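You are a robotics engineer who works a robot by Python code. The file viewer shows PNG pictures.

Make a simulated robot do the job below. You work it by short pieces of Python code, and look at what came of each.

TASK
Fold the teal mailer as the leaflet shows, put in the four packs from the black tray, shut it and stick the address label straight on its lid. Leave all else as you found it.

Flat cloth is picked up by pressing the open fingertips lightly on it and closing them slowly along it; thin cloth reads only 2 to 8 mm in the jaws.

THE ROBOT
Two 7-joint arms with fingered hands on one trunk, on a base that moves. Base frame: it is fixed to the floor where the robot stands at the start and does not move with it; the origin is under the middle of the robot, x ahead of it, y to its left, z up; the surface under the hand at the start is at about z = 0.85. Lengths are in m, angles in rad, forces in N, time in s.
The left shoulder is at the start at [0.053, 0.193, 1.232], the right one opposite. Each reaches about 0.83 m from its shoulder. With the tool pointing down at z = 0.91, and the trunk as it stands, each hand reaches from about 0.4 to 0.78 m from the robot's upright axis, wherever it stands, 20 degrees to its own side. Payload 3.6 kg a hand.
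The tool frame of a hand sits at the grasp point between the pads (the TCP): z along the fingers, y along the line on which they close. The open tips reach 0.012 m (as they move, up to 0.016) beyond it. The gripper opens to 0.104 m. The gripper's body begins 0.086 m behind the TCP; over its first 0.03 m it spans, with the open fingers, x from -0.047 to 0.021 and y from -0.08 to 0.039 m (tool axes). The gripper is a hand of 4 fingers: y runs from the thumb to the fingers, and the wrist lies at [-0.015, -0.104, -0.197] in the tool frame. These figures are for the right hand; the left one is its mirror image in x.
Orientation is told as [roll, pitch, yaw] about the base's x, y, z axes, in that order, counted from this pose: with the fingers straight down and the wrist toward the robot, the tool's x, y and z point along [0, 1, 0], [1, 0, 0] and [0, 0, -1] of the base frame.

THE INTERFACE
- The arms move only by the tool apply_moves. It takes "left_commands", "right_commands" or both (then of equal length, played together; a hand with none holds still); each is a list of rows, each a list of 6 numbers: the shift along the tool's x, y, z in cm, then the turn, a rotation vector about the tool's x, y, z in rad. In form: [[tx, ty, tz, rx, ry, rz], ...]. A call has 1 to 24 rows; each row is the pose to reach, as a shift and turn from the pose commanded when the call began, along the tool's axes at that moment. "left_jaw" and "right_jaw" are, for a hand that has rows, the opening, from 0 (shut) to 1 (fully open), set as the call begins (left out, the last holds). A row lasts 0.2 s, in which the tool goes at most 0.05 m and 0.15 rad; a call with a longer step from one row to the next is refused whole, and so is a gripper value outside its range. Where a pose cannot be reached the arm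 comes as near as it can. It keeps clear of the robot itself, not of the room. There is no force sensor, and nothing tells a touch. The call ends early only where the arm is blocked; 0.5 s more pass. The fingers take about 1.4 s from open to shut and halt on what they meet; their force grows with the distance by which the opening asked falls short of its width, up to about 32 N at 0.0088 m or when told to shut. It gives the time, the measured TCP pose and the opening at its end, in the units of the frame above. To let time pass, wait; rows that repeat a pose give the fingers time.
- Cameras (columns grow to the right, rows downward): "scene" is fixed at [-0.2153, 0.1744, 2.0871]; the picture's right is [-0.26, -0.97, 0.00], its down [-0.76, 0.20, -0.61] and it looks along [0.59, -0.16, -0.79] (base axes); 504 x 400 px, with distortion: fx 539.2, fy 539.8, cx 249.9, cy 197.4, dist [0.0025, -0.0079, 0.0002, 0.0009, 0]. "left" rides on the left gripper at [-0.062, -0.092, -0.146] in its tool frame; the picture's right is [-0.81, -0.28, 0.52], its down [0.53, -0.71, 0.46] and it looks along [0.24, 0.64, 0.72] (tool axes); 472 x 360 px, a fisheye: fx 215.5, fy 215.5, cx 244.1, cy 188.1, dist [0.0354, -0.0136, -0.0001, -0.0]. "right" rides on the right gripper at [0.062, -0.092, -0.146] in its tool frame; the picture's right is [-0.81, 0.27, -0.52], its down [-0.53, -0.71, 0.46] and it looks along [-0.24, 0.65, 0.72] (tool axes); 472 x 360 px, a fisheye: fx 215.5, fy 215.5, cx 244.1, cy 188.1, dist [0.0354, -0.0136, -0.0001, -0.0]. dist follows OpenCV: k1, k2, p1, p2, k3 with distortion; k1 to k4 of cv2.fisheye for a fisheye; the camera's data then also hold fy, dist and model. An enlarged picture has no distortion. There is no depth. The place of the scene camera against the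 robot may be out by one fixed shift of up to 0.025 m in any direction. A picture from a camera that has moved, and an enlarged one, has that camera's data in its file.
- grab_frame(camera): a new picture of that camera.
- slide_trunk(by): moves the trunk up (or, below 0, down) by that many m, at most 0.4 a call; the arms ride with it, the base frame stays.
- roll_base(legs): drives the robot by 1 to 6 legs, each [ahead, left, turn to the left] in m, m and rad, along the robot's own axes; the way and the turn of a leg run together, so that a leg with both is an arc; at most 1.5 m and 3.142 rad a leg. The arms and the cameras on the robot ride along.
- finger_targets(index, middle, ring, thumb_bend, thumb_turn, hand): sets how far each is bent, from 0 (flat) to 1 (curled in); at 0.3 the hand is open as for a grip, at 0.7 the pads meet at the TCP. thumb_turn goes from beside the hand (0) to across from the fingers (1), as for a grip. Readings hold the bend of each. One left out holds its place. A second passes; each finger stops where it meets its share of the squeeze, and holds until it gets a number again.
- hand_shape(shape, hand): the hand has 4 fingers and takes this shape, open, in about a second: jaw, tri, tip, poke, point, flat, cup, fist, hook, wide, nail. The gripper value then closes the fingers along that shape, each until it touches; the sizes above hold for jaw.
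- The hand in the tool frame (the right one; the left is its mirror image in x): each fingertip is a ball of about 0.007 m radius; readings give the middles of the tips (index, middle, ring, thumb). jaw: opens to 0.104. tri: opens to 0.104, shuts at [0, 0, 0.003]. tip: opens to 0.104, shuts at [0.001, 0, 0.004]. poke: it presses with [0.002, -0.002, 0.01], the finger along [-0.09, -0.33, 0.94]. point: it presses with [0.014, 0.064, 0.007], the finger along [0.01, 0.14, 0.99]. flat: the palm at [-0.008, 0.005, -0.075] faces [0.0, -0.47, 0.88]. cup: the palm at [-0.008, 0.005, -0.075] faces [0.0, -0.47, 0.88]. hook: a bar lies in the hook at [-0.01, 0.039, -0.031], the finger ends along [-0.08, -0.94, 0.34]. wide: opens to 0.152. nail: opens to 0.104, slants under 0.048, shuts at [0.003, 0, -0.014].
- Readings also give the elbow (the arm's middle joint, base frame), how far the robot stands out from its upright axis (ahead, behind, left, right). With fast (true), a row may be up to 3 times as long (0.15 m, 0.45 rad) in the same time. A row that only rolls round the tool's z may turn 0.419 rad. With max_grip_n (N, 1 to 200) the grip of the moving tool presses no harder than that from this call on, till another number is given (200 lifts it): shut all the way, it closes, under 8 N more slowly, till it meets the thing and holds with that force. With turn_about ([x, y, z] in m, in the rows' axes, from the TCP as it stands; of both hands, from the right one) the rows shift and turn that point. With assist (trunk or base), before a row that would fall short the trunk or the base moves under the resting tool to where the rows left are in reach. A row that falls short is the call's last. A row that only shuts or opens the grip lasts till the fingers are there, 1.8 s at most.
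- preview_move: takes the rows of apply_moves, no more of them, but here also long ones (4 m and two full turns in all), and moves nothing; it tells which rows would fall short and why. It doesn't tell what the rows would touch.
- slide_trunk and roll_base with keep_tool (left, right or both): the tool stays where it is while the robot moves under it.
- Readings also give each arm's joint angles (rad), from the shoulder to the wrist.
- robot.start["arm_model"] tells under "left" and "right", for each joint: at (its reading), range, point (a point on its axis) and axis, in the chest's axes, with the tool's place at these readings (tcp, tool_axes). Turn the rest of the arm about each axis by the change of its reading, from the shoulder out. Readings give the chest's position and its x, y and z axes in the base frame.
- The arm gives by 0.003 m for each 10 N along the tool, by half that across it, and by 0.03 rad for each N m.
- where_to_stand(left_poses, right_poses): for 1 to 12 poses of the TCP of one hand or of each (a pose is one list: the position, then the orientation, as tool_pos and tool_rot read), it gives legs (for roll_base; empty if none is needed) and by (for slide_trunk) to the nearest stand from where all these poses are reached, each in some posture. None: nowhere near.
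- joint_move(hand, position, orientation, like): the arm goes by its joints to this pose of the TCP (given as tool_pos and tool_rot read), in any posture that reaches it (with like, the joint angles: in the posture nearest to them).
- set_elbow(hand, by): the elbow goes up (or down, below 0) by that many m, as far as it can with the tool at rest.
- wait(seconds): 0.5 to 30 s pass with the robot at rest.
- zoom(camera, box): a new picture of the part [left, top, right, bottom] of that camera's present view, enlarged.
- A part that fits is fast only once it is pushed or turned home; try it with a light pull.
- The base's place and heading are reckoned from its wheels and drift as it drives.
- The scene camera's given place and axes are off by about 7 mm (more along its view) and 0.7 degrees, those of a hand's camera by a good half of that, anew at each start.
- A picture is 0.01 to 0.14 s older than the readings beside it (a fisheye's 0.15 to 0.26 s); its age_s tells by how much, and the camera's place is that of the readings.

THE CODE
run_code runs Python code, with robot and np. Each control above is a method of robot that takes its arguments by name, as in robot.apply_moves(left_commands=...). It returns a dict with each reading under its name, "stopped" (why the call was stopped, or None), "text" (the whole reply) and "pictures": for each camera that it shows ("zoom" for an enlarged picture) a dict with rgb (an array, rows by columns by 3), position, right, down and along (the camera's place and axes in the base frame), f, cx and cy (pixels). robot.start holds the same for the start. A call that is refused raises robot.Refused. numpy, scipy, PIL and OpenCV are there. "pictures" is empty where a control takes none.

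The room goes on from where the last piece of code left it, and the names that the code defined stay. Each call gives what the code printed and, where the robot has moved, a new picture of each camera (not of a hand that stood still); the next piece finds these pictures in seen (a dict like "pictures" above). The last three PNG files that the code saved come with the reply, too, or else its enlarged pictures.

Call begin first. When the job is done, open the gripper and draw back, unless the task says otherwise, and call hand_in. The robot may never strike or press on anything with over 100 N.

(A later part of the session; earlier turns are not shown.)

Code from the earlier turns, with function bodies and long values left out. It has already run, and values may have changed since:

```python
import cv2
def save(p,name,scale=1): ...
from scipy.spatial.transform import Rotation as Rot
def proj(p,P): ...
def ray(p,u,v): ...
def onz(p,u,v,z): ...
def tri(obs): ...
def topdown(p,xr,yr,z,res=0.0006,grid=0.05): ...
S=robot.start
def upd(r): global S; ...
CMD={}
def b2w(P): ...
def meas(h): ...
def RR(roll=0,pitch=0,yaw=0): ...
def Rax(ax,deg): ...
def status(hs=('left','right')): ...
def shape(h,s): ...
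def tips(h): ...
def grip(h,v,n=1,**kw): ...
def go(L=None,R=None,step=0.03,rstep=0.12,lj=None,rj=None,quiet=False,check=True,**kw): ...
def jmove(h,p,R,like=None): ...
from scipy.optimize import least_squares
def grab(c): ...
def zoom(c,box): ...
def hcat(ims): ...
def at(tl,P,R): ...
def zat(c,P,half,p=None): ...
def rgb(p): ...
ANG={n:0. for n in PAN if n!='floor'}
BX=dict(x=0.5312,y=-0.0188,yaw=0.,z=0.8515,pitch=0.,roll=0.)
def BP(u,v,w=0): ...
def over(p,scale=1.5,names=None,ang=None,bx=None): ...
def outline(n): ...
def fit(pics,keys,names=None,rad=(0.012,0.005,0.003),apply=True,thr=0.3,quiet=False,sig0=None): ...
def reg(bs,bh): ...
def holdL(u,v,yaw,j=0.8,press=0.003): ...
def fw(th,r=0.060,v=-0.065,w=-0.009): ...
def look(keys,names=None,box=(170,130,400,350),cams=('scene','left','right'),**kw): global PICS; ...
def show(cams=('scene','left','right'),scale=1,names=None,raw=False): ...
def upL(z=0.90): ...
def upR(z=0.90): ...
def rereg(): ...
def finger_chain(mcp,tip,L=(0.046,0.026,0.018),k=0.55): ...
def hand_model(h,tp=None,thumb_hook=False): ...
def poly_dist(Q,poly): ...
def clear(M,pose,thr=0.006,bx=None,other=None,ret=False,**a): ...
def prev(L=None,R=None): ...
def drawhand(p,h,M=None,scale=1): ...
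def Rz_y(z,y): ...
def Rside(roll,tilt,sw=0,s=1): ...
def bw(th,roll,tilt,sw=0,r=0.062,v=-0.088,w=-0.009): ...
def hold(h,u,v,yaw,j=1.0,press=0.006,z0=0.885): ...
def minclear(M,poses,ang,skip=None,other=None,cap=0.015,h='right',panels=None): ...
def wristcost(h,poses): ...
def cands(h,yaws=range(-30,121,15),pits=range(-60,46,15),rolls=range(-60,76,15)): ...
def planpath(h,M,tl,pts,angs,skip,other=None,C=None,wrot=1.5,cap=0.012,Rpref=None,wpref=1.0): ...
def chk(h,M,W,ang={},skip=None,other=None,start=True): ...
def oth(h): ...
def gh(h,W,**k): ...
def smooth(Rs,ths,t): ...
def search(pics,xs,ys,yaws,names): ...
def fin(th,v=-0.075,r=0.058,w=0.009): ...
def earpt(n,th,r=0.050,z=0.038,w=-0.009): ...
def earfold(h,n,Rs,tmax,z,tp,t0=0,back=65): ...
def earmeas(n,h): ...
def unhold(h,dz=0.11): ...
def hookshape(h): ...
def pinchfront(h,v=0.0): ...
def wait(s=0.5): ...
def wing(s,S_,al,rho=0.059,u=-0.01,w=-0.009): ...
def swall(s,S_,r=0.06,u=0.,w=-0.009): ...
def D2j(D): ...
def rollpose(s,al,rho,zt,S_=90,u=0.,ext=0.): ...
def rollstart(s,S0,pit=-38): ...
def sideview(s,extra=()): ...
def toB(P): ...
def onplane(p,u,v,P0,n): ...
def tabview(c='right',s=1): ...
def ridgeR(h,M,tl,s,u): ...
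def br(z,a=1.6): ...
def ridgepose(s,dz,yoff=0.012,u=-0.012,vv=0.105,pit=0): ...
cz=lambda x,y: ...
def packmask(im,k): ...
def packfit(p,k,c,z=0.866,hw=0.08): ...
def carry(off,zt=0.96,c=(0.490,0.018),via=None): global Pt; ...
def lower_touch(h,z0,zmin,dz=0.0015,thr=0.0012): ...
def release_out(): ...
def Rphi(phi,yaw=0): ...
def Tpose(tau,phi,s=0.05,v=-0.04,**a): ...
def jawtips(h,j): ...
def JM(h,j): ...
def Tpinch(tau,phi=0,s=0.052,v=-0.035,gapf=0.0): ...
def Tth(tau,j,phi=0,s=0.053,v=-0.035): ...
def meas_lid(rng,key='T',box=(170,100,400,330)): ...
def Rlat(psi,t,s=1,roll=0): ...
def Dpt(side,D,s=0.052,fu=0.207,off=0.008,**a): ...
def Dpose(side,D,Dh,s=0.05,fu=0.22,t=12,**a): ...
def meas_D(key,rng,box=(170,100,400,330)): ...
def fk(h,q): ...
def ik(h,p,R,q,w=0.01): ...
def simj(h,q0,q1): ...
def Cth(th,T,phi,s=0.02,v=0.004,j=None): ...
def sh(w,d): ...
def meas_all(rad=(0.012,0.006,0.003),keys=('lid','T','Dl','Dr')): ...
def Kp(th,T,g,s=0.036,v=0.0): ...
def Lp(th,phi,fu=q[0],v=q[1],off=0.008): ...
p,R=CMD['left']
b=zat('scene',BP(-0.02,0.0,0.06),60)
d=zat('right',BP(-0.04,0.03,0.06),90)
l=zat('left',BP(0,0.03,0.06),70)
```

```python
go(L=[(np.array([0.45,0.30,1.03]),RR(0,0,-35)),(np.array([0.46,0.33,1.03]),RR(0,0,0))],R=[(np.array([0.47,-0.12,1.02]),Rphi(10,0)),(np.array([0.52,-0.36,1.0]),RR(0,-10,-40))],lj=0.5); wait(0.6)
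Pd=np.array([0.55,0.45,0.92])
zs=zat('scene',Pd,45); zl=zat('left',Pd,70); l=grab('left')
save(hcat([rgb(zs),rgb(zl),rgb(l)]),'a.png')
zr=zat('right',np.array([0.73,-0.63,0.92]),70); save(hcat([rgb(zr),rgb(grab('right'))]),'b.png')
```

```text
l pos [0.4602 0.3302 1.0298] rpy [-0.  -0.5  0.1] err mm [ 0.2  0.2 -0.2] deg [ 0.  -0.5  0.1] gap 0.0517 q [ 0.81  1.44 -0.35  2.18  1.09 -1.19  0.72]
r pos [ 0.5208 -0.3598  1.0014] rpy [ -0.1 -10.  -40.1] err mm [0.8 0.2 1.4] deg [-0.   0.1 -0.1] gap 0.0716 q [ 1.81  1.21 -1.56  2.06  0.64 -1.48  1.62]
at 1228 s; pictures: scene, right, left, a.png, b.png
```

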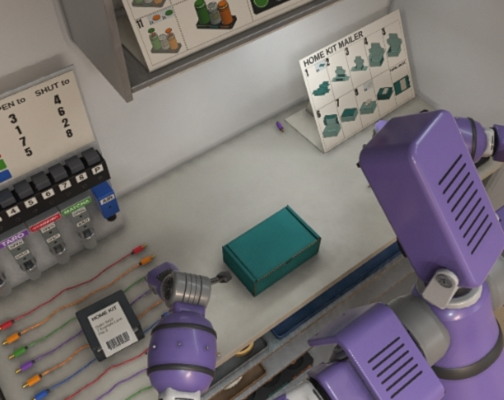

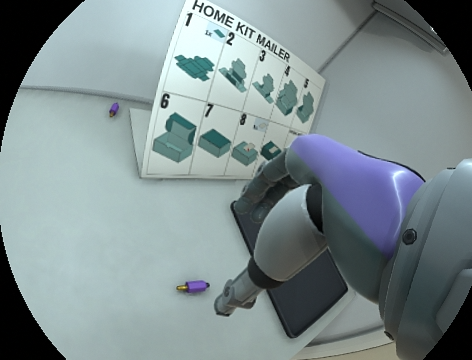

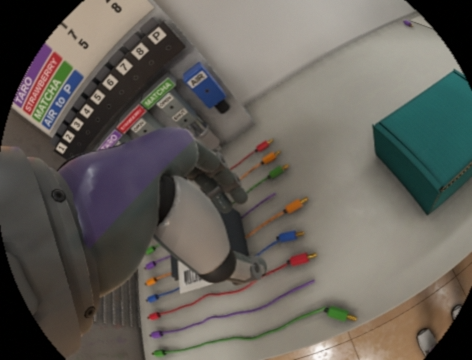

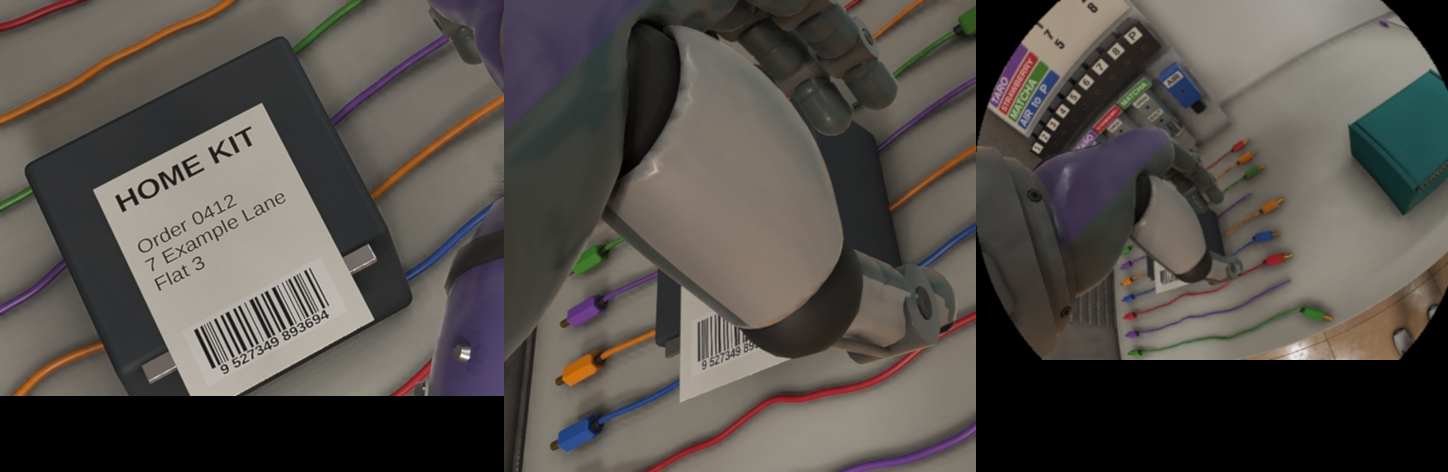

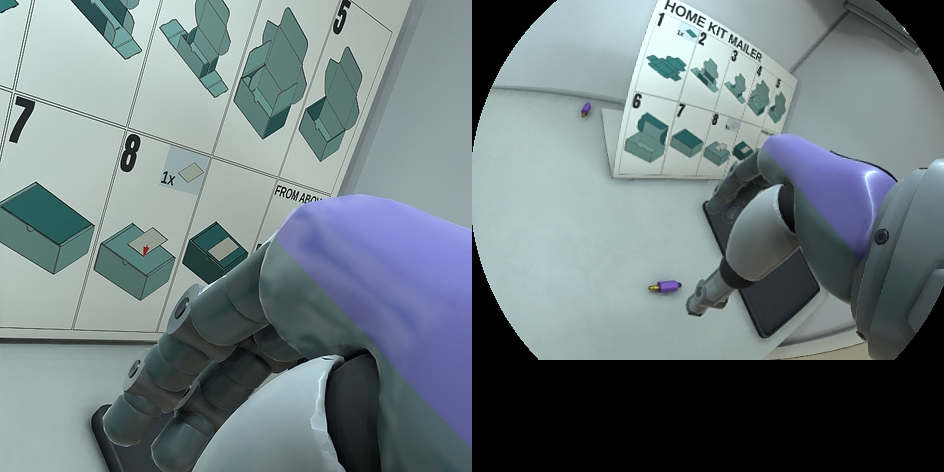

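```python
go(L=[(np.array([0.43,0.50,0.99]),RR(0,-10,0))],R=[(np.array([0.55,-0.62,0.97]),RR(0,-10,-50))]); wait(0.6)
print(b2w(np.array(S['left_elbow'])))
Pd=np.array([0.53,0.45,0.91])
zs=zat('scene',Pd,50); zl=zat('left',Pd,75); l=grab('left')
save(hcat([rgb(zs),rgb(zl),rgb(l)]),'a.png')
zr=zat('right',np.array([0.735,-0.66,0.925]),55); save(hcat([rgb(zr),rgb(grab('right'))]),'b.png')
```

```text
l pos [0.4296 0.5001 0.9899] rpy [ -0.2 -10.3   0. ] err mm [-0.4  0.1 -0.1] deg [-0.2 -0.3 -0. ] gap 0.0517 q [ 0.73  1.95 -0.91  1.88  1.75 -0.15  0.06]
r pos [ 0.5506 -0.6196  0.9704] rpy [  0.3  -9.8 -49.8] err mm [0.6 0.4 0.4] deg [ 0.3 -0.1  0.3] gap 0.0716 q [ 1.76  1.29 -1.58  1.26  0.82 -0.9   1.18]
[0.0501 0.4879 1.3229]
at 1231 s; pictures: scene, right, left, a.png, b.png
```

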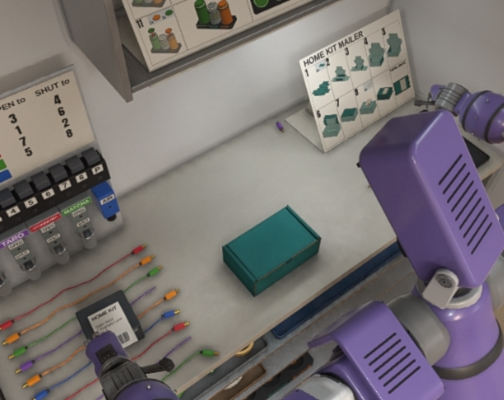

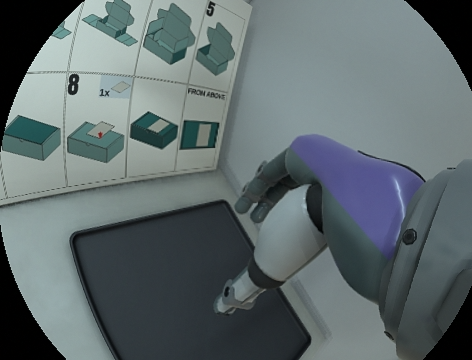

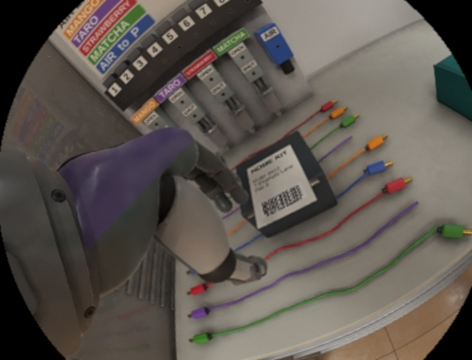

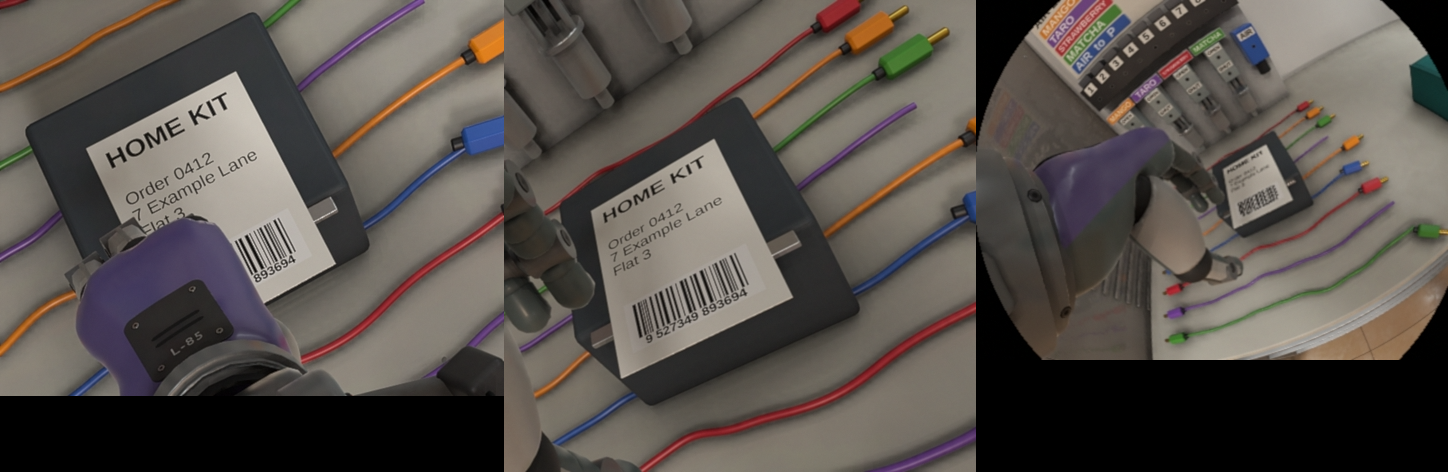

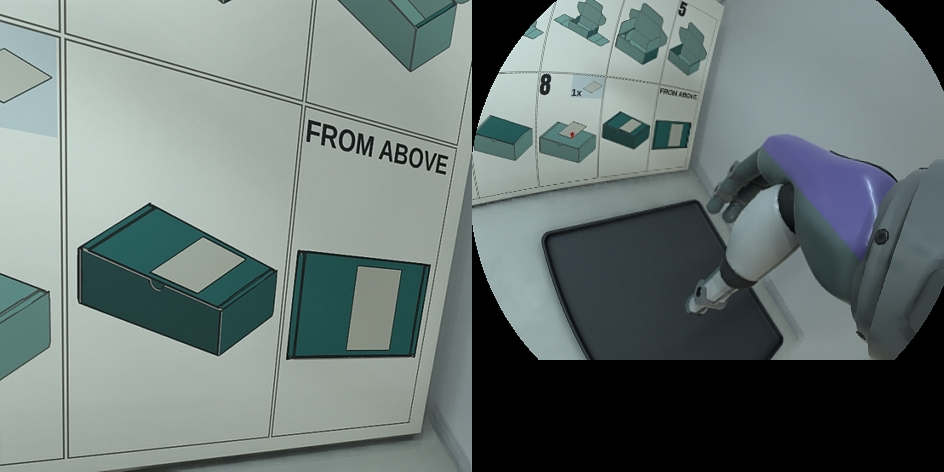

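```python
rg=grab('right')
z1=zoom('right',[176,112,226,158]); z2=zoom('right',[124,104,184,154])
save(hcat([cv2.resize(z1['rgb'],None,fx=1.6,fy=1.6,interpolation=cv2.INTER_CUBIC),cv2.resize(z2['rgb'],None,fx=1.6,fy=1.6,interpolation=cv2.INTER_CUBIC)]),'a.png'); print(z1['rgb'].shape)
```

```text
(472, 472, 3)
at 1231 s; pictures: a.png
```

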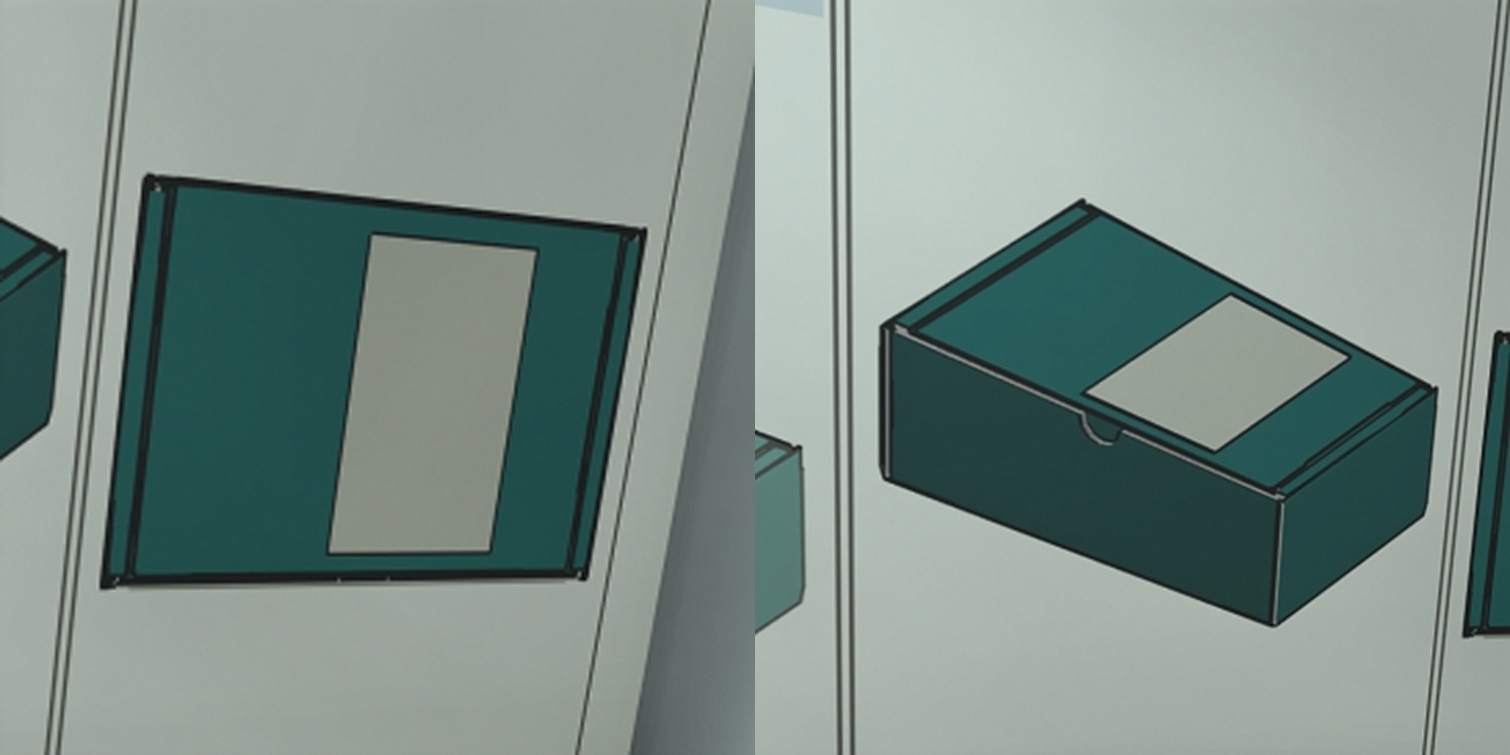

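```python
dst=np.float32([[0.069,0.109],[0.069,-0.109],[-0.069,-0.109],[-0.069,0.109]])
H=cv2.getPerspectiveTransform(np.float32([[146,175],[647,229],[585,579],[102,587]]),dst)
o=cv2.perspectiveTransform(np.float32([[[371,233],[538,250],[490,551],[328,553],[339,579],[388,578]]]),H)[0]; print(o.round(4), o[:4].mean(0))
H=cv2.getPerspectiveTransform(np.float32([[1082,200],[1437,389],[1282,499],[881,327]]),dst)
o=cv2.perspectiveTransform(np.float32([[[1231,294],[1350,357],[1217,452],[1083,393],[1081,413],[1121,431]]]),H)[0]; print(o.round(4), o[:4].mean(0))
for n,a,b in [('TL',(87,148),(87,209)),('TR',(236,72),(211,139)),('BR',(335,265),(289,297)),('barR',(338,208),(297,241)),('dTR',(258,13),(236,98)),('dBR',(368,247),(355,308))]:
    print(n,tri([(zs,*a),(zl,*b)]))
```

```text
[[ 0.0576  0.0179]
 [ 0.0573 -0.0577]
 [-0.0572 -0.0581]
 [-0.0575  0.0173]
 [-0.0674  0.0107]
 [-0.0673 -0.0115]] [ 0.0001 -0.0202]
[[ 0.0593  0.0201]
 [ 0.0589 -0.0555]
 [-0.055  -0.0571]
 [-0.0549  0.0199]
 [-0.0691  0.0108]
 [-0.0697 -0.0116]] [ 0.0021 -0.0182]
TL (array([0.5921, 0.5012, 0.9226]), [np.float64(1.8028024984093134e-05), np.float64(1.8028024983947878e-05)])
TR (array([0.5865, 0.425 , 0.9202]), [np.float64(0.0005773925452459188), np.float64(0.0005773925452457691)])
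BR (array([0.4746, 0.4353, 0.9151]), [np.float64(0.0003672681205310331), np.float64(0.00036726812053122283)])
barR (array([0.4983, 0.4202, 0.9151]), [np.float64(0.0003544899617166927), np.float64(0.0003544899617167604)])
dTR (array([0.6099, 0.4011, 0.9175]), [np.float64(0.00022404887030479966), np.float64(0.0002240488703049338)])
dBR (array([0.5069, 0.411 , 0.8419]), [np.float64(0.0009600735211879532), np.float64(0.0009600735211880547)])
at 1231 s; pictures: none, as the robot has not moved
```

```python
def Rw(phi,yaw=0): return Rphi(phi,yaw-BX['yaw'])
go(L=[(np.array([0.42,0.47,0.99]),Rw(15,-5))],R=[(np.array([0.52,-0.36,1.0]),RR(0,-10,-40)),(np.array([0.48,-0.22,1.02]),Rphi(10,0))],quiet=True)
r_=upd(robot.set_elbow(hand='left',by=-0.2)); status(['left']); print(b2w(np.array(S['left_elbow'])))
pre=(np.array([0.42,0.478,0.96]),Rw(55,-5)); g=(np.array([0.485,0.473,0.916]),Rw(63,-5))
prev([pre,g,(g[0]+[0,0,0.08],g[1]),(np.array([0.46,0.2,1.02]),Rw(60,0)),(np.array([0.455,0.006,0.99]),Rw(60,0)),(np.array([0.455,0.006,0.945]),Rw(70,0))],None)
print(clear(JM('left',0.3),g,0.03))
```

```text
l pos [0.4195 0.4708 0.99  ] rpy [ -0.1 -15.   -5. ] err mm [-0.5  0.8  0. ] deg [-0.1  0.1 -0. ] gap 0.0517 q [ 2.74  2.08 -2.26  1.98  1.34 -0.82 -0.1 ]
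[-0.017   0.4756  1.1212]
reach ok
table/thP:29 table/wrist:12
at 1237 s; pictures: scene, right, left
```

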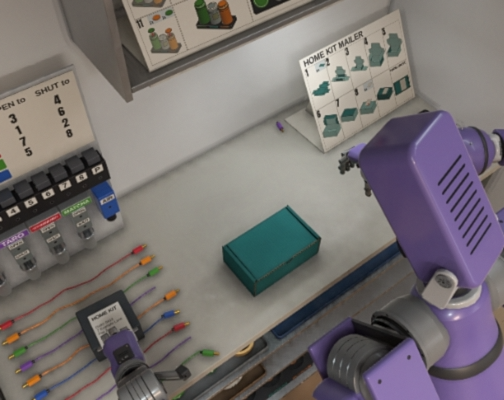

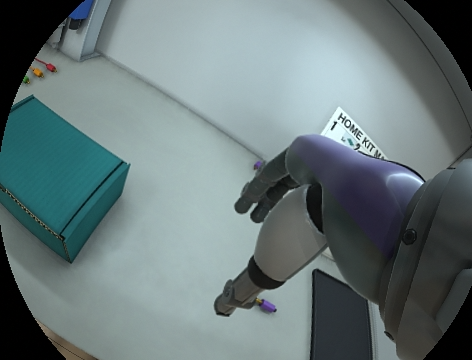

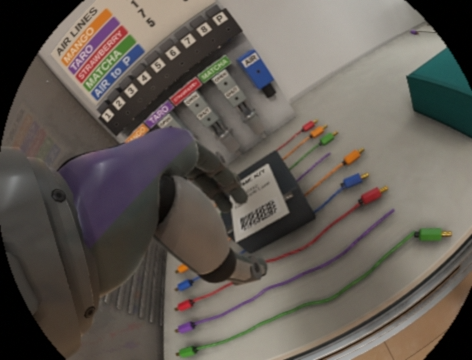

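```python
go(L=[(np.array([0.44,0.40,1.05]),Rw(25,-5))])
q0=np.array(S['left_joint angles'])
for p,R,ql in [(np.array([0.46,0.38,1.05]),Rw(45,-5),[0.5,1.0,-0.3,2.2,0.3,-1.2,1.0]),(np.array([0.46,0.30,1.05]),Rw(35,-5),[0.8,1.0,-0.5,2.2,0.5,-1.4,1.0])]:
    q1,e=ik('left',p,R,np.array(ql)); print(q1,e,fk('left',q1)[2][3])
    if simj('left',q0,q1)>0.03:
        try: jmove('left',p,R,like=q1); break
        except robot.Refused as ex: print(ex)
print(b2w(np.array(S['left_elbow'])))
```

```text
l pos [0.4399 0.399  1.0494] rpy [  0.1 -25.1  -4.8] err mm [-0.1 -1.  -0.6] deg [ 0.1 -0.1  0.3] gap 0.0517 q [ 2.55  2.01 -2.15  2.23  1.05 -0.64  0.34]
[-0.4256  0.9725  0.6836  2.2458  0.4998 -0.2774  0.63  ] 0.00026131955241519213 [-0.0367  0.4593  1.1036]
[[0.44, 0.4, 1.05], [0.46, 0.4, 1.09], [0.5, 0.33, 1.1], [0.52, 0.25, 1.1], [0.52, 0.22, 1.09], [0.51, 0.26, 1.07], [0.46, 0.38, 1.05]] clear 0.076
l pos [0.4598 0.3806 1.052 ] rpy [  0.2 -45.   -5. ] err mm [-0.2  0.6  2. ] deg [ 0.1 -0.   0.1] gap 0.0517 q [-0.41  0.96  0.69  2.26  0.55 -0.3   0.58]
None
[-0.037   0.4576  1.0957]
at 1244 s; pictures: scene, left
```

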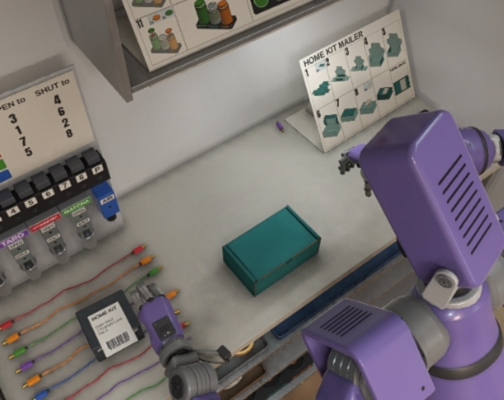

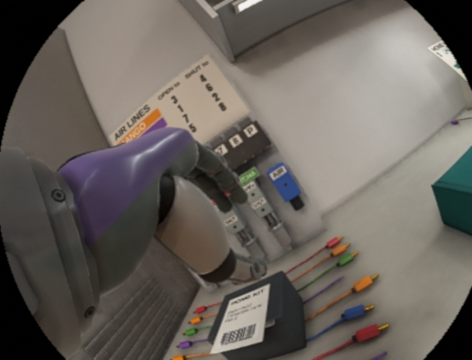

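```python
Pd=np.array([0.52,0.468,0.917])
zs=zat('scene',Pd,42); zl1=zat('left',Pd,60)
go(L=[(np.array([0.42,0.46,1.0]),Rw(50,-5)),(np.array([0.425,0.505,0.95]),Rw(55,-5))],lj=0.35); wait(0.7); print(b2w(np.array(S['left_elbow'])))
zl2=zat('left',Pd,65); l=grab('left')
save(hcat([rgb(zs),rgb(zl1),rgb(zl2)]),'a.png')
```

```text
l pos [0.4252 0.5049 0.9507] rpy [  0.1 -55.   -5.4] err mm [ 0.2 -0.1  0.7] deg [ 0.  -0.  -0.3] gap 0.0364 q [-0.5   1.    0.48  1.64  0.55  0.55  0.54]
[-0.0428  0.46    1.1077]
at 1246 s; pictures: scene, left, a.png
```

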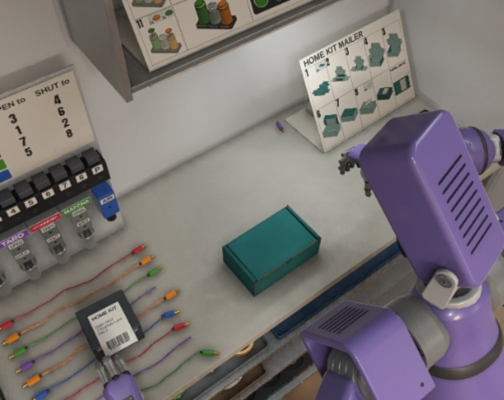

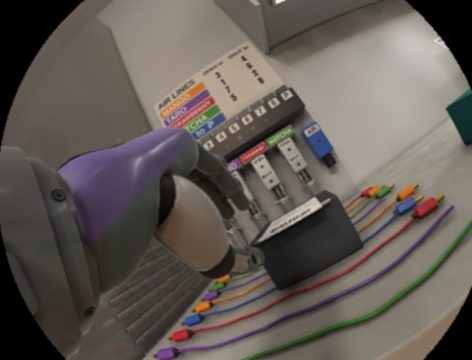

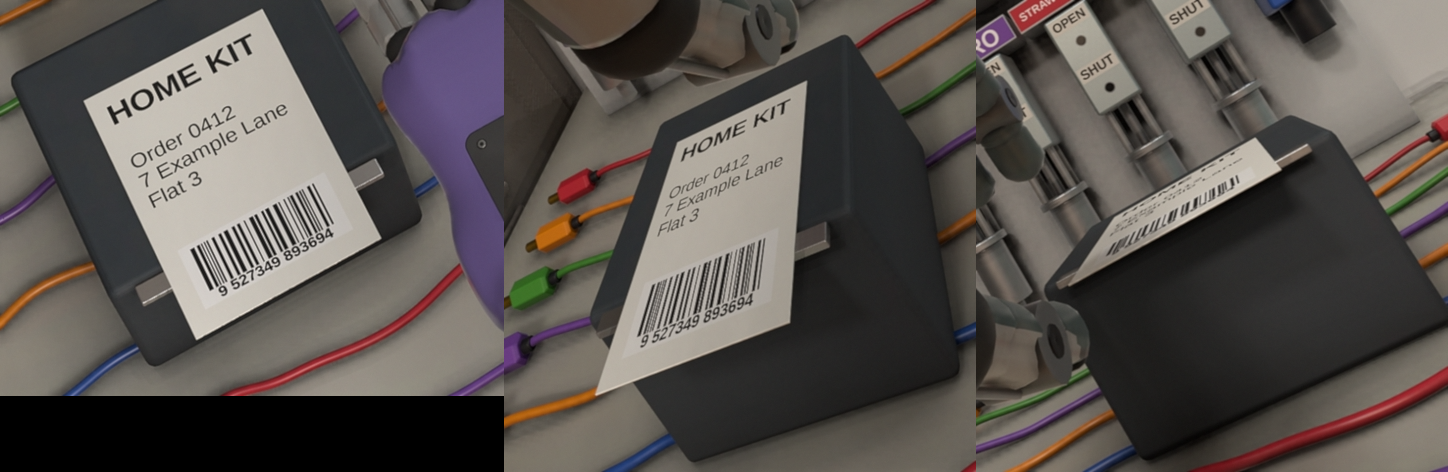

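```python
LC={}
for n,obs in [('TL',[(zs,84,100),(zl1,173,141)]),('TR',[(zs,264,9),(zl1,303,81),(zl2,280,138)]),('BR',[(zs,381,241),(zl1,286,323),(zl2,305,168)]),('BL',[(zs,196,340),(zl1,91,396),(zl2,93,286)]),('barR',[(zs,384,176),(zl1,327,249),(zl2,335,151)]),('dTR',[(zl1,345,36),(zl2,322,115)])]:
    X,e=tri(obs); LC[n]=X; print(n,X,np.round(np.array(e)*1000,1))
print([np.linalg.norm(LC[a]-LC[b]).round(4) for a,b in (('TL','TR'),('BL','BR'),('TL','BL'),('TR','BR'))])
print([onz(zs,u,v,0.92).round(4) for u,v in ((84,100),(264,9),(381,241),(196,340))])
```

```text
TL [0.5885 0.5032 0.9258] [2.4 2.4]
TR [0.5816 0.4262 0.9249] [2.  3.1 2. ]
BR [0.4674 0.4362 0.9255] [1.7 1.8 1.7]
BL [0.4747 0.512  0.9251] [2.  2.7 1.8]
barR [0.4913 0.4224 0.9216] [2.1 2.6 1.5]
dTR [0.5952 0.4022 0.9241] [2. 2.]
[np.float64(0.0773), np.float64(0.0762), np.float64(0.1142), np.float64(0.1146)]
[array([0.5939, 0.5013, 0.92  ]), array([0.5864, 0.4249, 0.92  ]), array([0.4717, 0.4362, 0.92  ]), array([0.4792, 0.5119, 0.92  ])]
at 1246 s; pictures: none, as the robot has not moved
```

```python
shape('left','tri'); grip('left',0.28,3); wait(0.5); print(S['left_fingertips'])
Rg=Rw(64,-5); eL=np.array([np.cos(np.radians(-5)),np.sin(np.radians(-5)),0]); Ne=np.array([0.4725,0.4742,0.9235])
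Gp=at(np.array([0.001,0,0.0035]),Ne+eL*0.0135,Rg); print(Gp[0])
go(L=[(Gp[0]-eL*0.05+[0,0,0.008],Rg),(Gp[0]-eL*0.025,Rg)],step=0.015); wait(0.6); print(tips('left'))
l=zat('left',Ne,60); zs=zat('scene',Ne,40); save(hcat([rgb(l),rgb(zs),rgb(grab('left'))]),'a.png')
```

```text
[[-0.009, 0.0234, 0.0042], [0.0086, 0.0213, 0.004], [0.0249, -0.0073, -0.0551], [0.0002, -0.0224, 0.0026]]
[0.4827 0.4723 0.925 ]
l pos [0.4569 0.4757 0.9242] rpy [ -0.1 -63.9  -5.1] err mm [-0.9  1.2 -0.8] deg [-0.   0.1 -0.2] gap 0.0284 q [-0.16  0.88  0.22  1.51  0.51  0.66  0.43]
[[0.4699 0.4655 0.9436]
 [0.4704 0.4831 0.9418]
 [0.4065 0.5054 0.942 ]
 [0.4493 0.4765 0.9031]]
at 1252 s; pictures: scene, left, a.png
```

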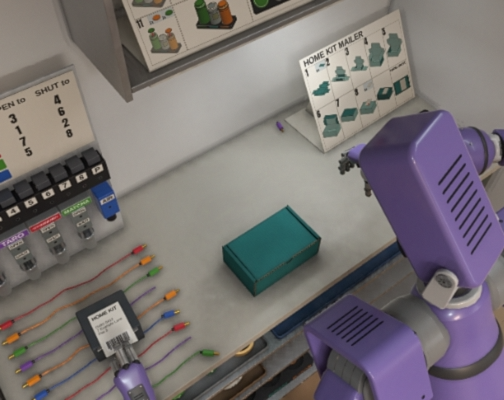

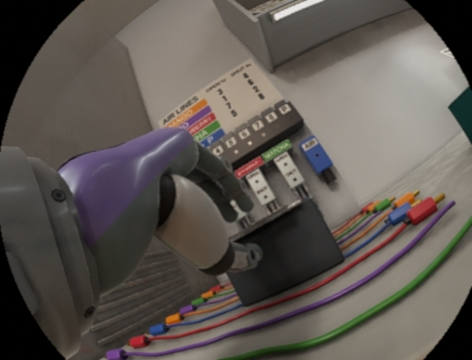

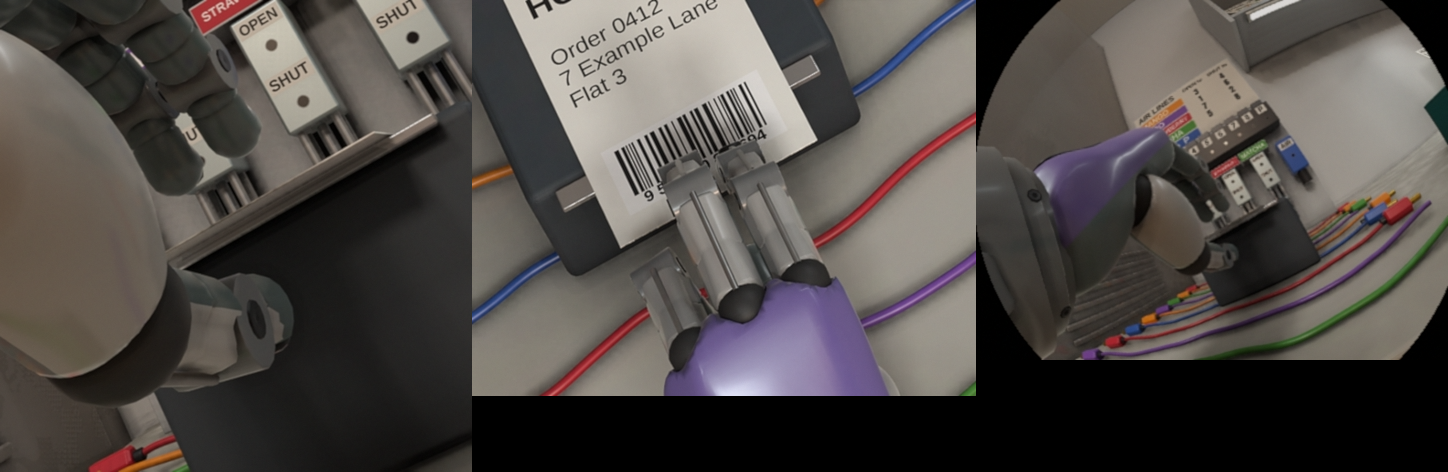

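```python
X,e=tri([(l,376,132),(zs,346,141)]); print(X,e)
d=ray(l,376,132); o=l['position']; print(o+d*(0.4695-o[0])/d[0])
Ne[2]=0.9245
Gp=at(np.array([0.0,-0.0015,0.0035]),Ne+eL*0.0135,Rg)
go(L=[Gp],step=0.008); wait(0.5); print(tips('left'))
l0=zat('left',Ne,60)
grip('left',0.0,1,max_grip_n=12); wait(0.6); print(S['left_fingertips']); status(['left'])
l=zat('left',Ne,60); zs=zat('scene',Ne+eL*0.05,42); save(hcat([rgb(l0),rgb(l),rgb(zs)]),'a.png')
```

```text
[0.4696 0.4352 0.9259] [np.float64(0.000867422722828396), np.float64(0.0008674227228282505)]
[0.4695 0.4343 0.926 ]
l pos [0.4842 0.4745 0.9285] rpy [ -0.3 -63.9  -4.9] err mm [0.8 1.3 1.1] deg [-0.1  0.1 -0.2] gap 0.0284 q [-0.04  0.9   0.15  1.47  0.5   0.63  0.44]
[[0.4972 0.4643 0.948 ]
 [0.4977 0.4819 0.9462]
 [0.4338 0.5042 0.9464]
 [0.4766 0.4753 0.9075]]
[[-0.0088, 0.005, 0.0032], [0.0081, 0.0056, 0.0041], [0.025, -0.0056, -0.0651], [-0.0009, -0.0067, 0.0033]]
l pos [0.4843 0.4743 0.9293] rpy [ -0.  -64.4  -5.1] err mm [0.8 1.  1.9] deg [-0.  -0.4 -0.1] gap 0.0 q [-0.04  0.89  0.15  1.46  0.5   0.63  0.44]
at 1256 s; pictures: scene, left, a.png
```

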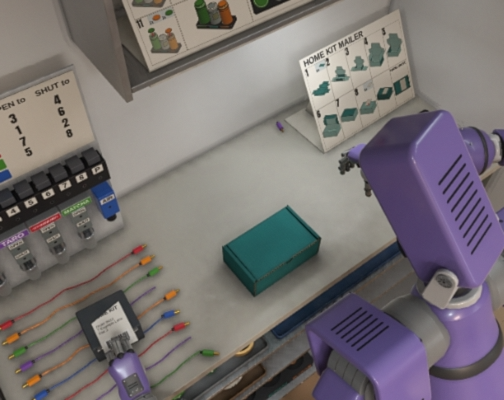

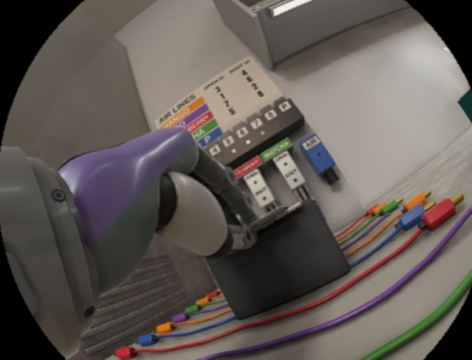

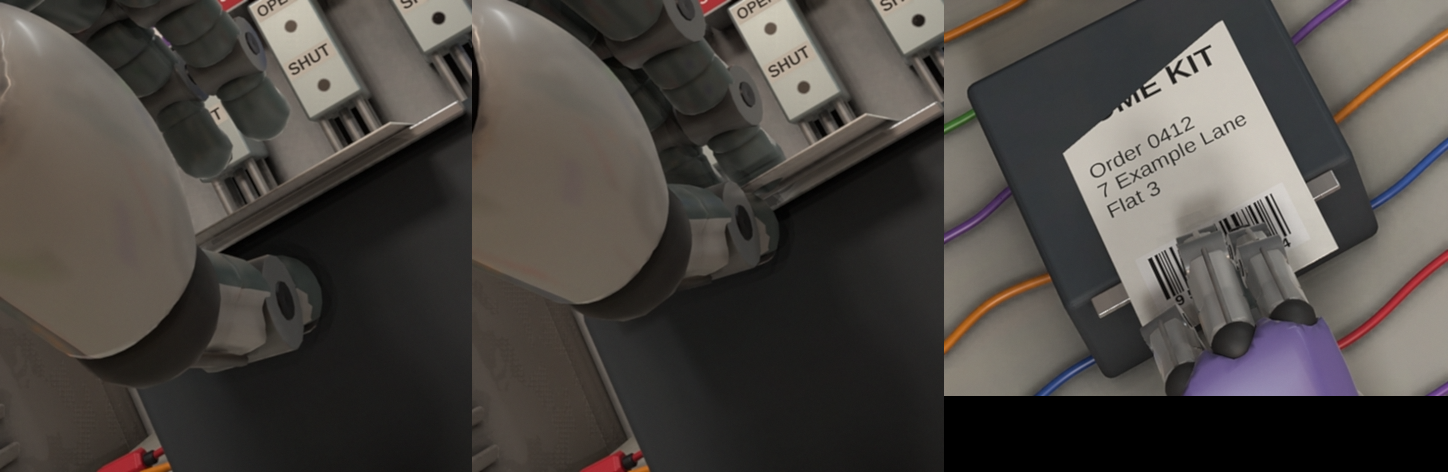

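```python
p,R=CMD['left']
go(L=[(p-eL*0.002+[0,0,0.005],R),(p-eL*0.005+[0,0,0.015],R)],step=0.003); wait(0.5); print(S['left_fingertips'])
l=zat('left',Ne+eL*0.02,70); zs=zat('scene',Ne+eL*0.05,42); save(hcat([rgb(l),rgb(zs)]),'a.png')
```

```text
l pos [0.4787 0.4737 0.9415] rpy [ -0.2 -63.9  -5.1] err mm [ 0.3  0.  -0.9] deg [-0.1  0.1 -0.2] gap 0.0 q [-0.11  0.91  0.22  1.53  0.52  0.6   0.44]
[[-0.0092, 0.0054, 0.0034], [0.0082, 0.0048, 0.0038], [0.025, -0.0043, -0.0647], [0.0005, -0.0062, 0.0026]]
at 1258 s; pictures: scene, left, a.png
```

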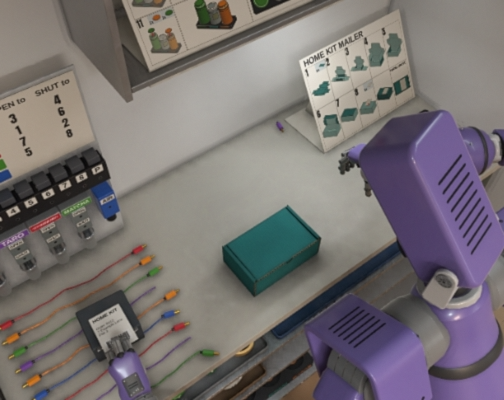

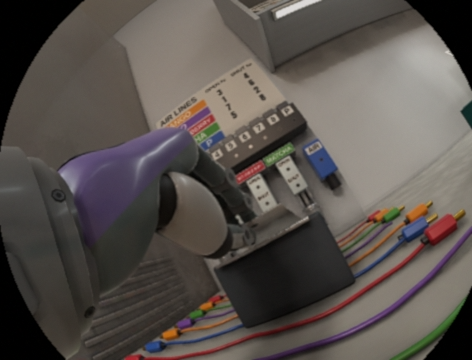

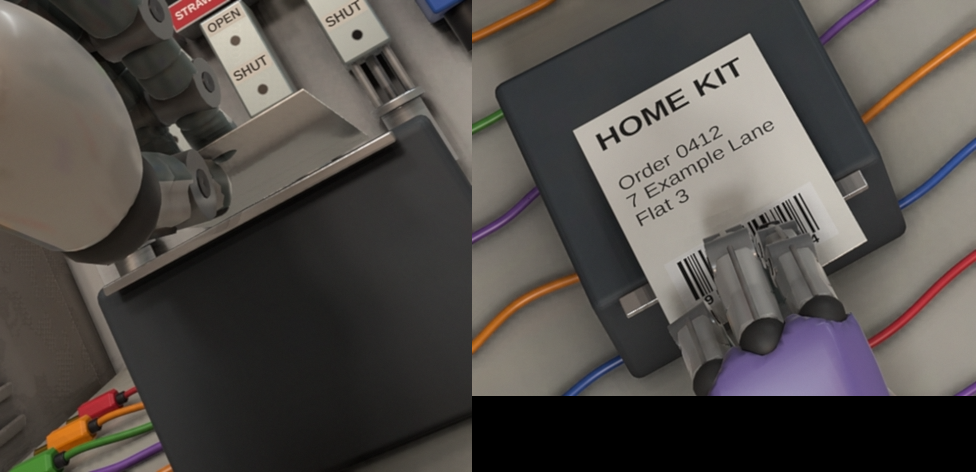

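```python
go(L=[(p-eL*0.010+[0,0,0.035],R),(p-eL*0.016+[0,0,0.06],R),(p-eL*0.02+[0,0,0.085],R)],step=0.006); wait(0.7); print(S['left_fingertips'])
Pc=CMD['left'][0]+eL*0.04+[0,0,-0.015]
l=zat('left',Pc,75); zs=zat('scene',Pc,42); save(hcat([rgb(l),rgb(zs)]),'a.png')
```

```text
l pos [0.4625 0.4731 1.0124] rpy [ -0.2 -63.9  -5. ] err mm [-1.1 -1.9  0. ] deg [-0.1  0.1 -0.2] gap 0.0 q [-0.33  0.94  0.49  1.76  0.56  0.46  0.48]
[[-0.0081, 0.0057, 0.003], [0.008, 0.0039, 0.0043], [0.025, -0.0043, -0.0647], [0.0002, -0.0062, 0.0023]]
at 1262 s; pictures: scene, left, a.png
```

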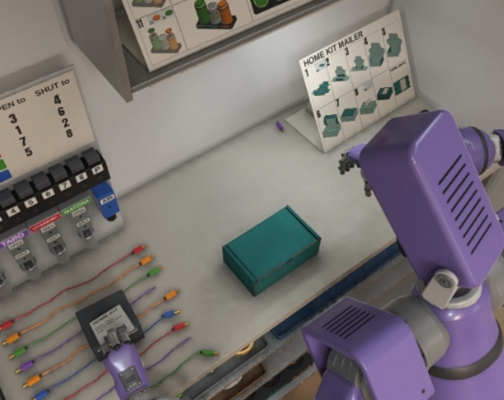

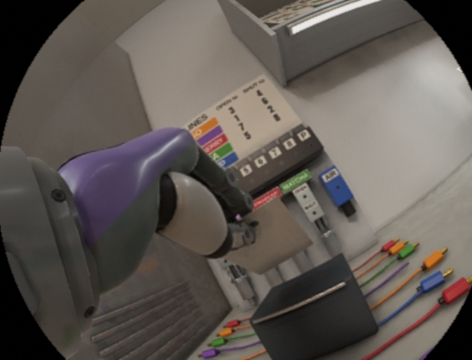

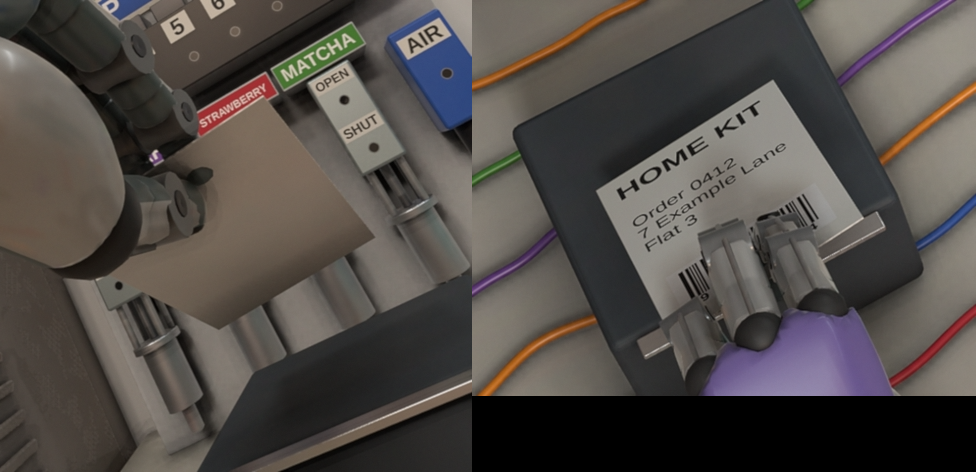

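```python
LL,LW=0.115,0.076
LCN={'FL':np.array([LL/2,LW/2,0]),'FR':np.array([LL/2,-LW/2,0]),'NR':np.array([-LL/2,-LW/2,0]),'NL':np.array([-LL/2,LW/2,0])}
def labfit(obs,c0,rv0):
    def rs(x):
        R=Rot.from_rotvec(x[3:]).as_matrix(); out=[]
        for p,n,u,v in obs:
            X=x[:3]+R@LCN[n]; d=ray(p,u,v); e=X-p['position']; out.append((e-d*(e@d))*1000)
        return np.concatenate(out)
    o=least_squares(rs,np.r_[c0,rv0]); R=Rot.from_rotvec(o.x[3:]).as_matrix()
    print('centre',o.x[:3].round(4),'ypr',Rot.from_matrix(R).as_euler('ZYX',degrees=True).round(1),'res',np.linalg.norm(o.fun.reshape(-1,3),axis=1).round(1))
    return o.x[:3],R
obs=[(l,'NR',265,97),(l,'FR',374,237),(l,'FL',219,329),(zs,'FL',124,189),(zs,'FR',302,80),(zs,'NR',391,218)]
cL,RL=labfit(obs,Pc,[0,0.5,0])
p,R=meas('left'); cT=R.T@(cL-p); RT=R.T@RL; print(cT, RT.round(3)); print('pinch in label',RL.T@(tips('left')[[0,1,3]]-cL).T)
```

```text
centre [0.505  0.4714 0.9893] ypr [-3.  29.9 -3.5] res [0.4 0.9 1.  0.9 1.  0.4]
[ 0.0021 -0.0021  0.0484] [[ 0.033  0.996  0.079]
 [-0.067 -0.076  0.995]
 [ 0.997 -0.038  0.064]]
pinch in label [[-0.0461 -0.0442 -0.0457]
 [-0.009   0.0071  0.0002]
 [ 0.0041  0.0036 -0.0072]]
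at 1262 s; pictures: none, as the robot has not moved
```

```python
ANG.update(lid=91.5,T=90,Dl=90,Dr=90,B=90,F=90)
shape('right','tip'); grip('right',0.32,3)
go(R=[(np.array([0.47,-0.13,1.02]),Rphi(5,10))],quiet=True); wait(0.6); print(S['right_fingertips'])
zs=zat('scene',BP(0,0,0.05),65); zr=zat('right',BP(0,0,0.05),85); rg=grab('right')
fit([zs,rg],['x','y','yaw'],['F','B','Sl','Sr'],rad=(0.006,0.003))
a_,b_=fit([zs,rg],['x','y','yaw','z'],['F','B','Sl','Sr'],rad=(0.003,),apply=False)
tdn=lambda p,z: topdown(p,(0.40,0.60),(-0.11,0.16),z,0.0004,0.02)
save(hcat([over(zs,1,['F','B','Sl','Sr','lid']),over(zr,1,['F','B','Sl','Sr','lid'])]),'a.png'); save(hcat([tdn(zs,0.925),tdn(zr,0.925)]),'b.png')
ML_=hand_model('left')
def LayPose(tilt,dz=0.0,du=0,dv=0,dyaw=0,zfar=0.9255):
    Rl=Rax('z',BX['yaw']+dyaw)@Rax('y',tilt); F=BP(LL/2+du,-0.020+dv); F[2]=zfar+dz
    c=F-Rl@np.array([LL/2,0,0]); R=Rl@RT.T; return (c-R@cT,R)
for t in (22,18,15,12,10):
    w=LayPose(t); print(t,w[0],np.round(np.degrees(np.arccos(-w[1][2,2]))),clear(ML_,w,0.02,T=90))
prev([(np.array([0.46,0.25,1.03]),Rw(64,-5)),LayPose(20,0.05),LayPose(14,0.02),LayPose(14)],None)
```

```text
[[0.0, 0.0241, 0.0039], [-0.009, -0.0047, -0.0472], [-0.0244, -0.0063, -0.0549], [0.0003, -0.0247, 0.0031]]
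{'x': 0.4959, 'y': 0.0268, 'yaw': 0.8} n 514 in 283
{'x': 0.4962, 'y': 0.0269, 'yaw': 0.8, 'z': 0.8507} n 520 in 307
22 [0.455  0.0058 0.9641] 72.0 F/thP:14 F/thT:15 lid/thP:17 lid/thT:18 T/thP:17 T/thT:18
18 [0.4526 0.0058 0.9571] 76.0 F/thP:6 F/thT:7 lid/thP:9 lid/thT:10 T/thP:9 T/thT:10 table/wrist:6
15 [0.4511 0.0058 0.9518] 79.0 F/thP:-1 F/thT:0 lid/thP:2 lid/thT:3 T/thP:2 T/thT:3 table/wrist:-11 table/cam:13
12 [0.4498 0.0058 0.9464] 82.0 F/thB:19 F/thP:-7 F/thT:-6 lid/thP:-4 lid/thT:-3 T/thP:-4 T/thT:-3 table/wrist:-27 table/cam:-2
10 [0.4492 0.0058 0.9427] 84.0 F/thB:19 F/thP:-8 F/thT:-7 lid/idxT:18 lid/midT:18 lid/thP:-8 lid/thT:-7 T/thP:-8 T/thT:-7 table/wrist:-38 table/cam:-11
reach ok
at 1267 s; pictures: scene, right, a.png, b.png
```

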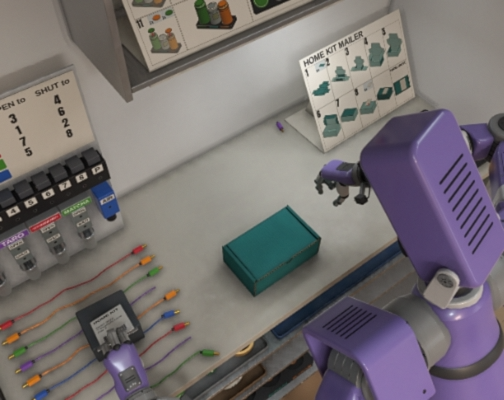

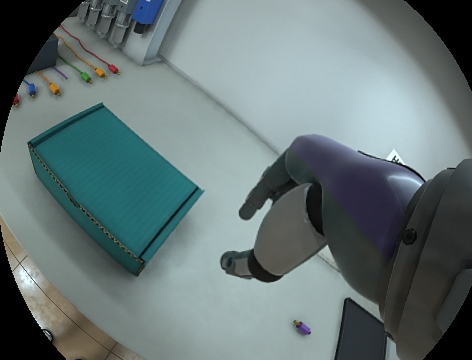

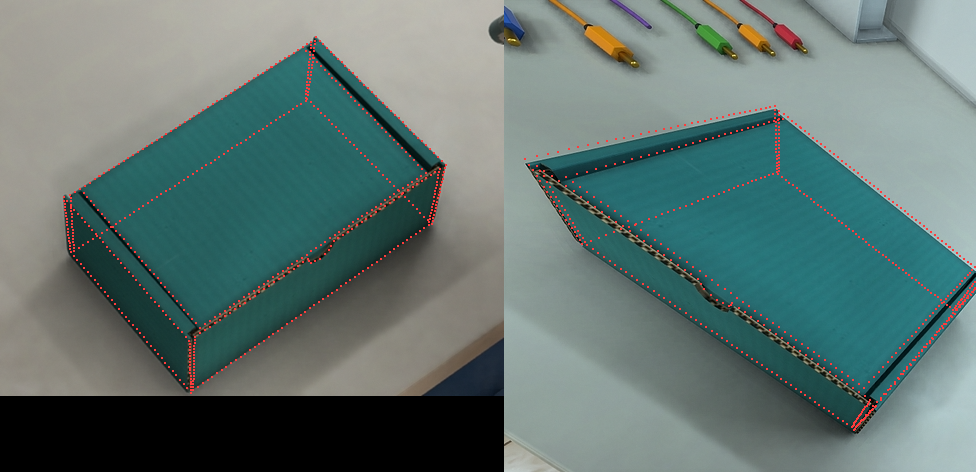

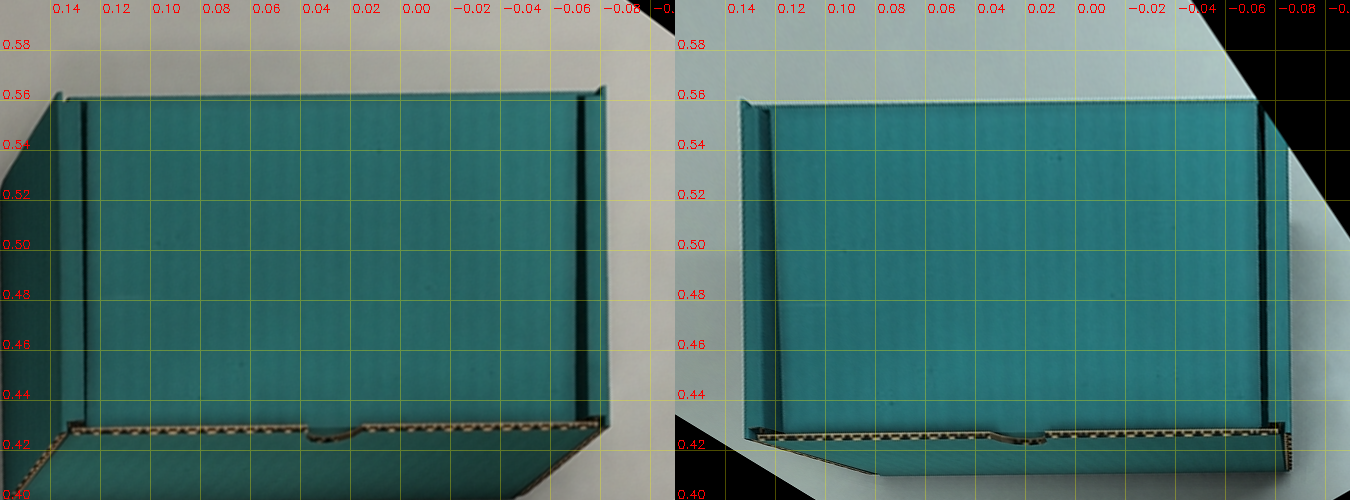

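```python
BX.update(x=0.4957,y=0.0265,yaw=0.7)
Rr=Rphi(0,90); tpR=np.array(S['right_fingertips']); tmid=(tpR[0]+tpR[3])/2
go(R=[(np.array([0.52,-0.13,1.04]),Rphi(0,45)),(np.array([0.56,-0.10,1.02]),Rr)],quiet=True)
WL=[(np.array([0.46,0.40,1.03]),CMD['left'][1]),(np.array([0.46,0.22,1.03]),Rw(66,-3)),LayPose(22,0.06),LayPose(19,0.02)]
print(chk('left',ML_,WL,other=oth('left')))
go(L=WL,step=0.02,rstep=0.06); wait(0.8); print(S['left_fingertips'],b2w(np.array(S['left_elbow'])))
def labpred():
    p,R=meas('left'); return p+R@cT,R@RT
cL,RL=labpred()
zs=zat('scene',BP(0,-0.01,0.09),55); zr=zat('right',cL,70); l=zat('left',cL,70)
def drawlab(p,c,R,col=(255,0,0)):
    im=p['rgb'].copy(); uv=proj(p,np.array([c+R@LCN[k] for k in LCN]))
    for u,v in uv: cv2.circle(im,(int(round(u)),int(round(v))),3,col,1)
    print({k:tuple(np.round(x).astype(int).tolist()) for k,x in zip(LCN,uv)}); return im
save(hcat([drawlab(p,cL,RL) for p in (zs,zr,l)]),'a.png')
```

```text
[30, 30, 30, 10]
l pos [0.4523 0.0065 0.9798] rpy [ 12.9 -74.1 -15.1] err mm [-0.6  0.9  0.9] deg [-0.1  0.2 -0. ] gap 0.0 q [ 0.27  0.27 -0.83  1.99  1.28  0.81 -1.47]
[[-0.0074, 0.0048, 0.003], [0.0083, 0.0044, 0.0032], [0.025, -0.0043, -0.0647], [0.0002, -0.0062, 0.0023]] [0.0466 0.2505 0.9207]
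{'FL': (150, 153), 'FR': (254, 87), 'NR': (383, 174), 'NL': (276, 246)}
{'FL': (364, 290), 'FR': (314, 404), 'NR': (97, 195), 'NL': (197, 97)}
{'FL': (206, 310), 'FR': (370, 214), 'NR': (250, 65), 'NL': (20, 215)}
at 1278 s; pictures: scene, right, left, a.png
```

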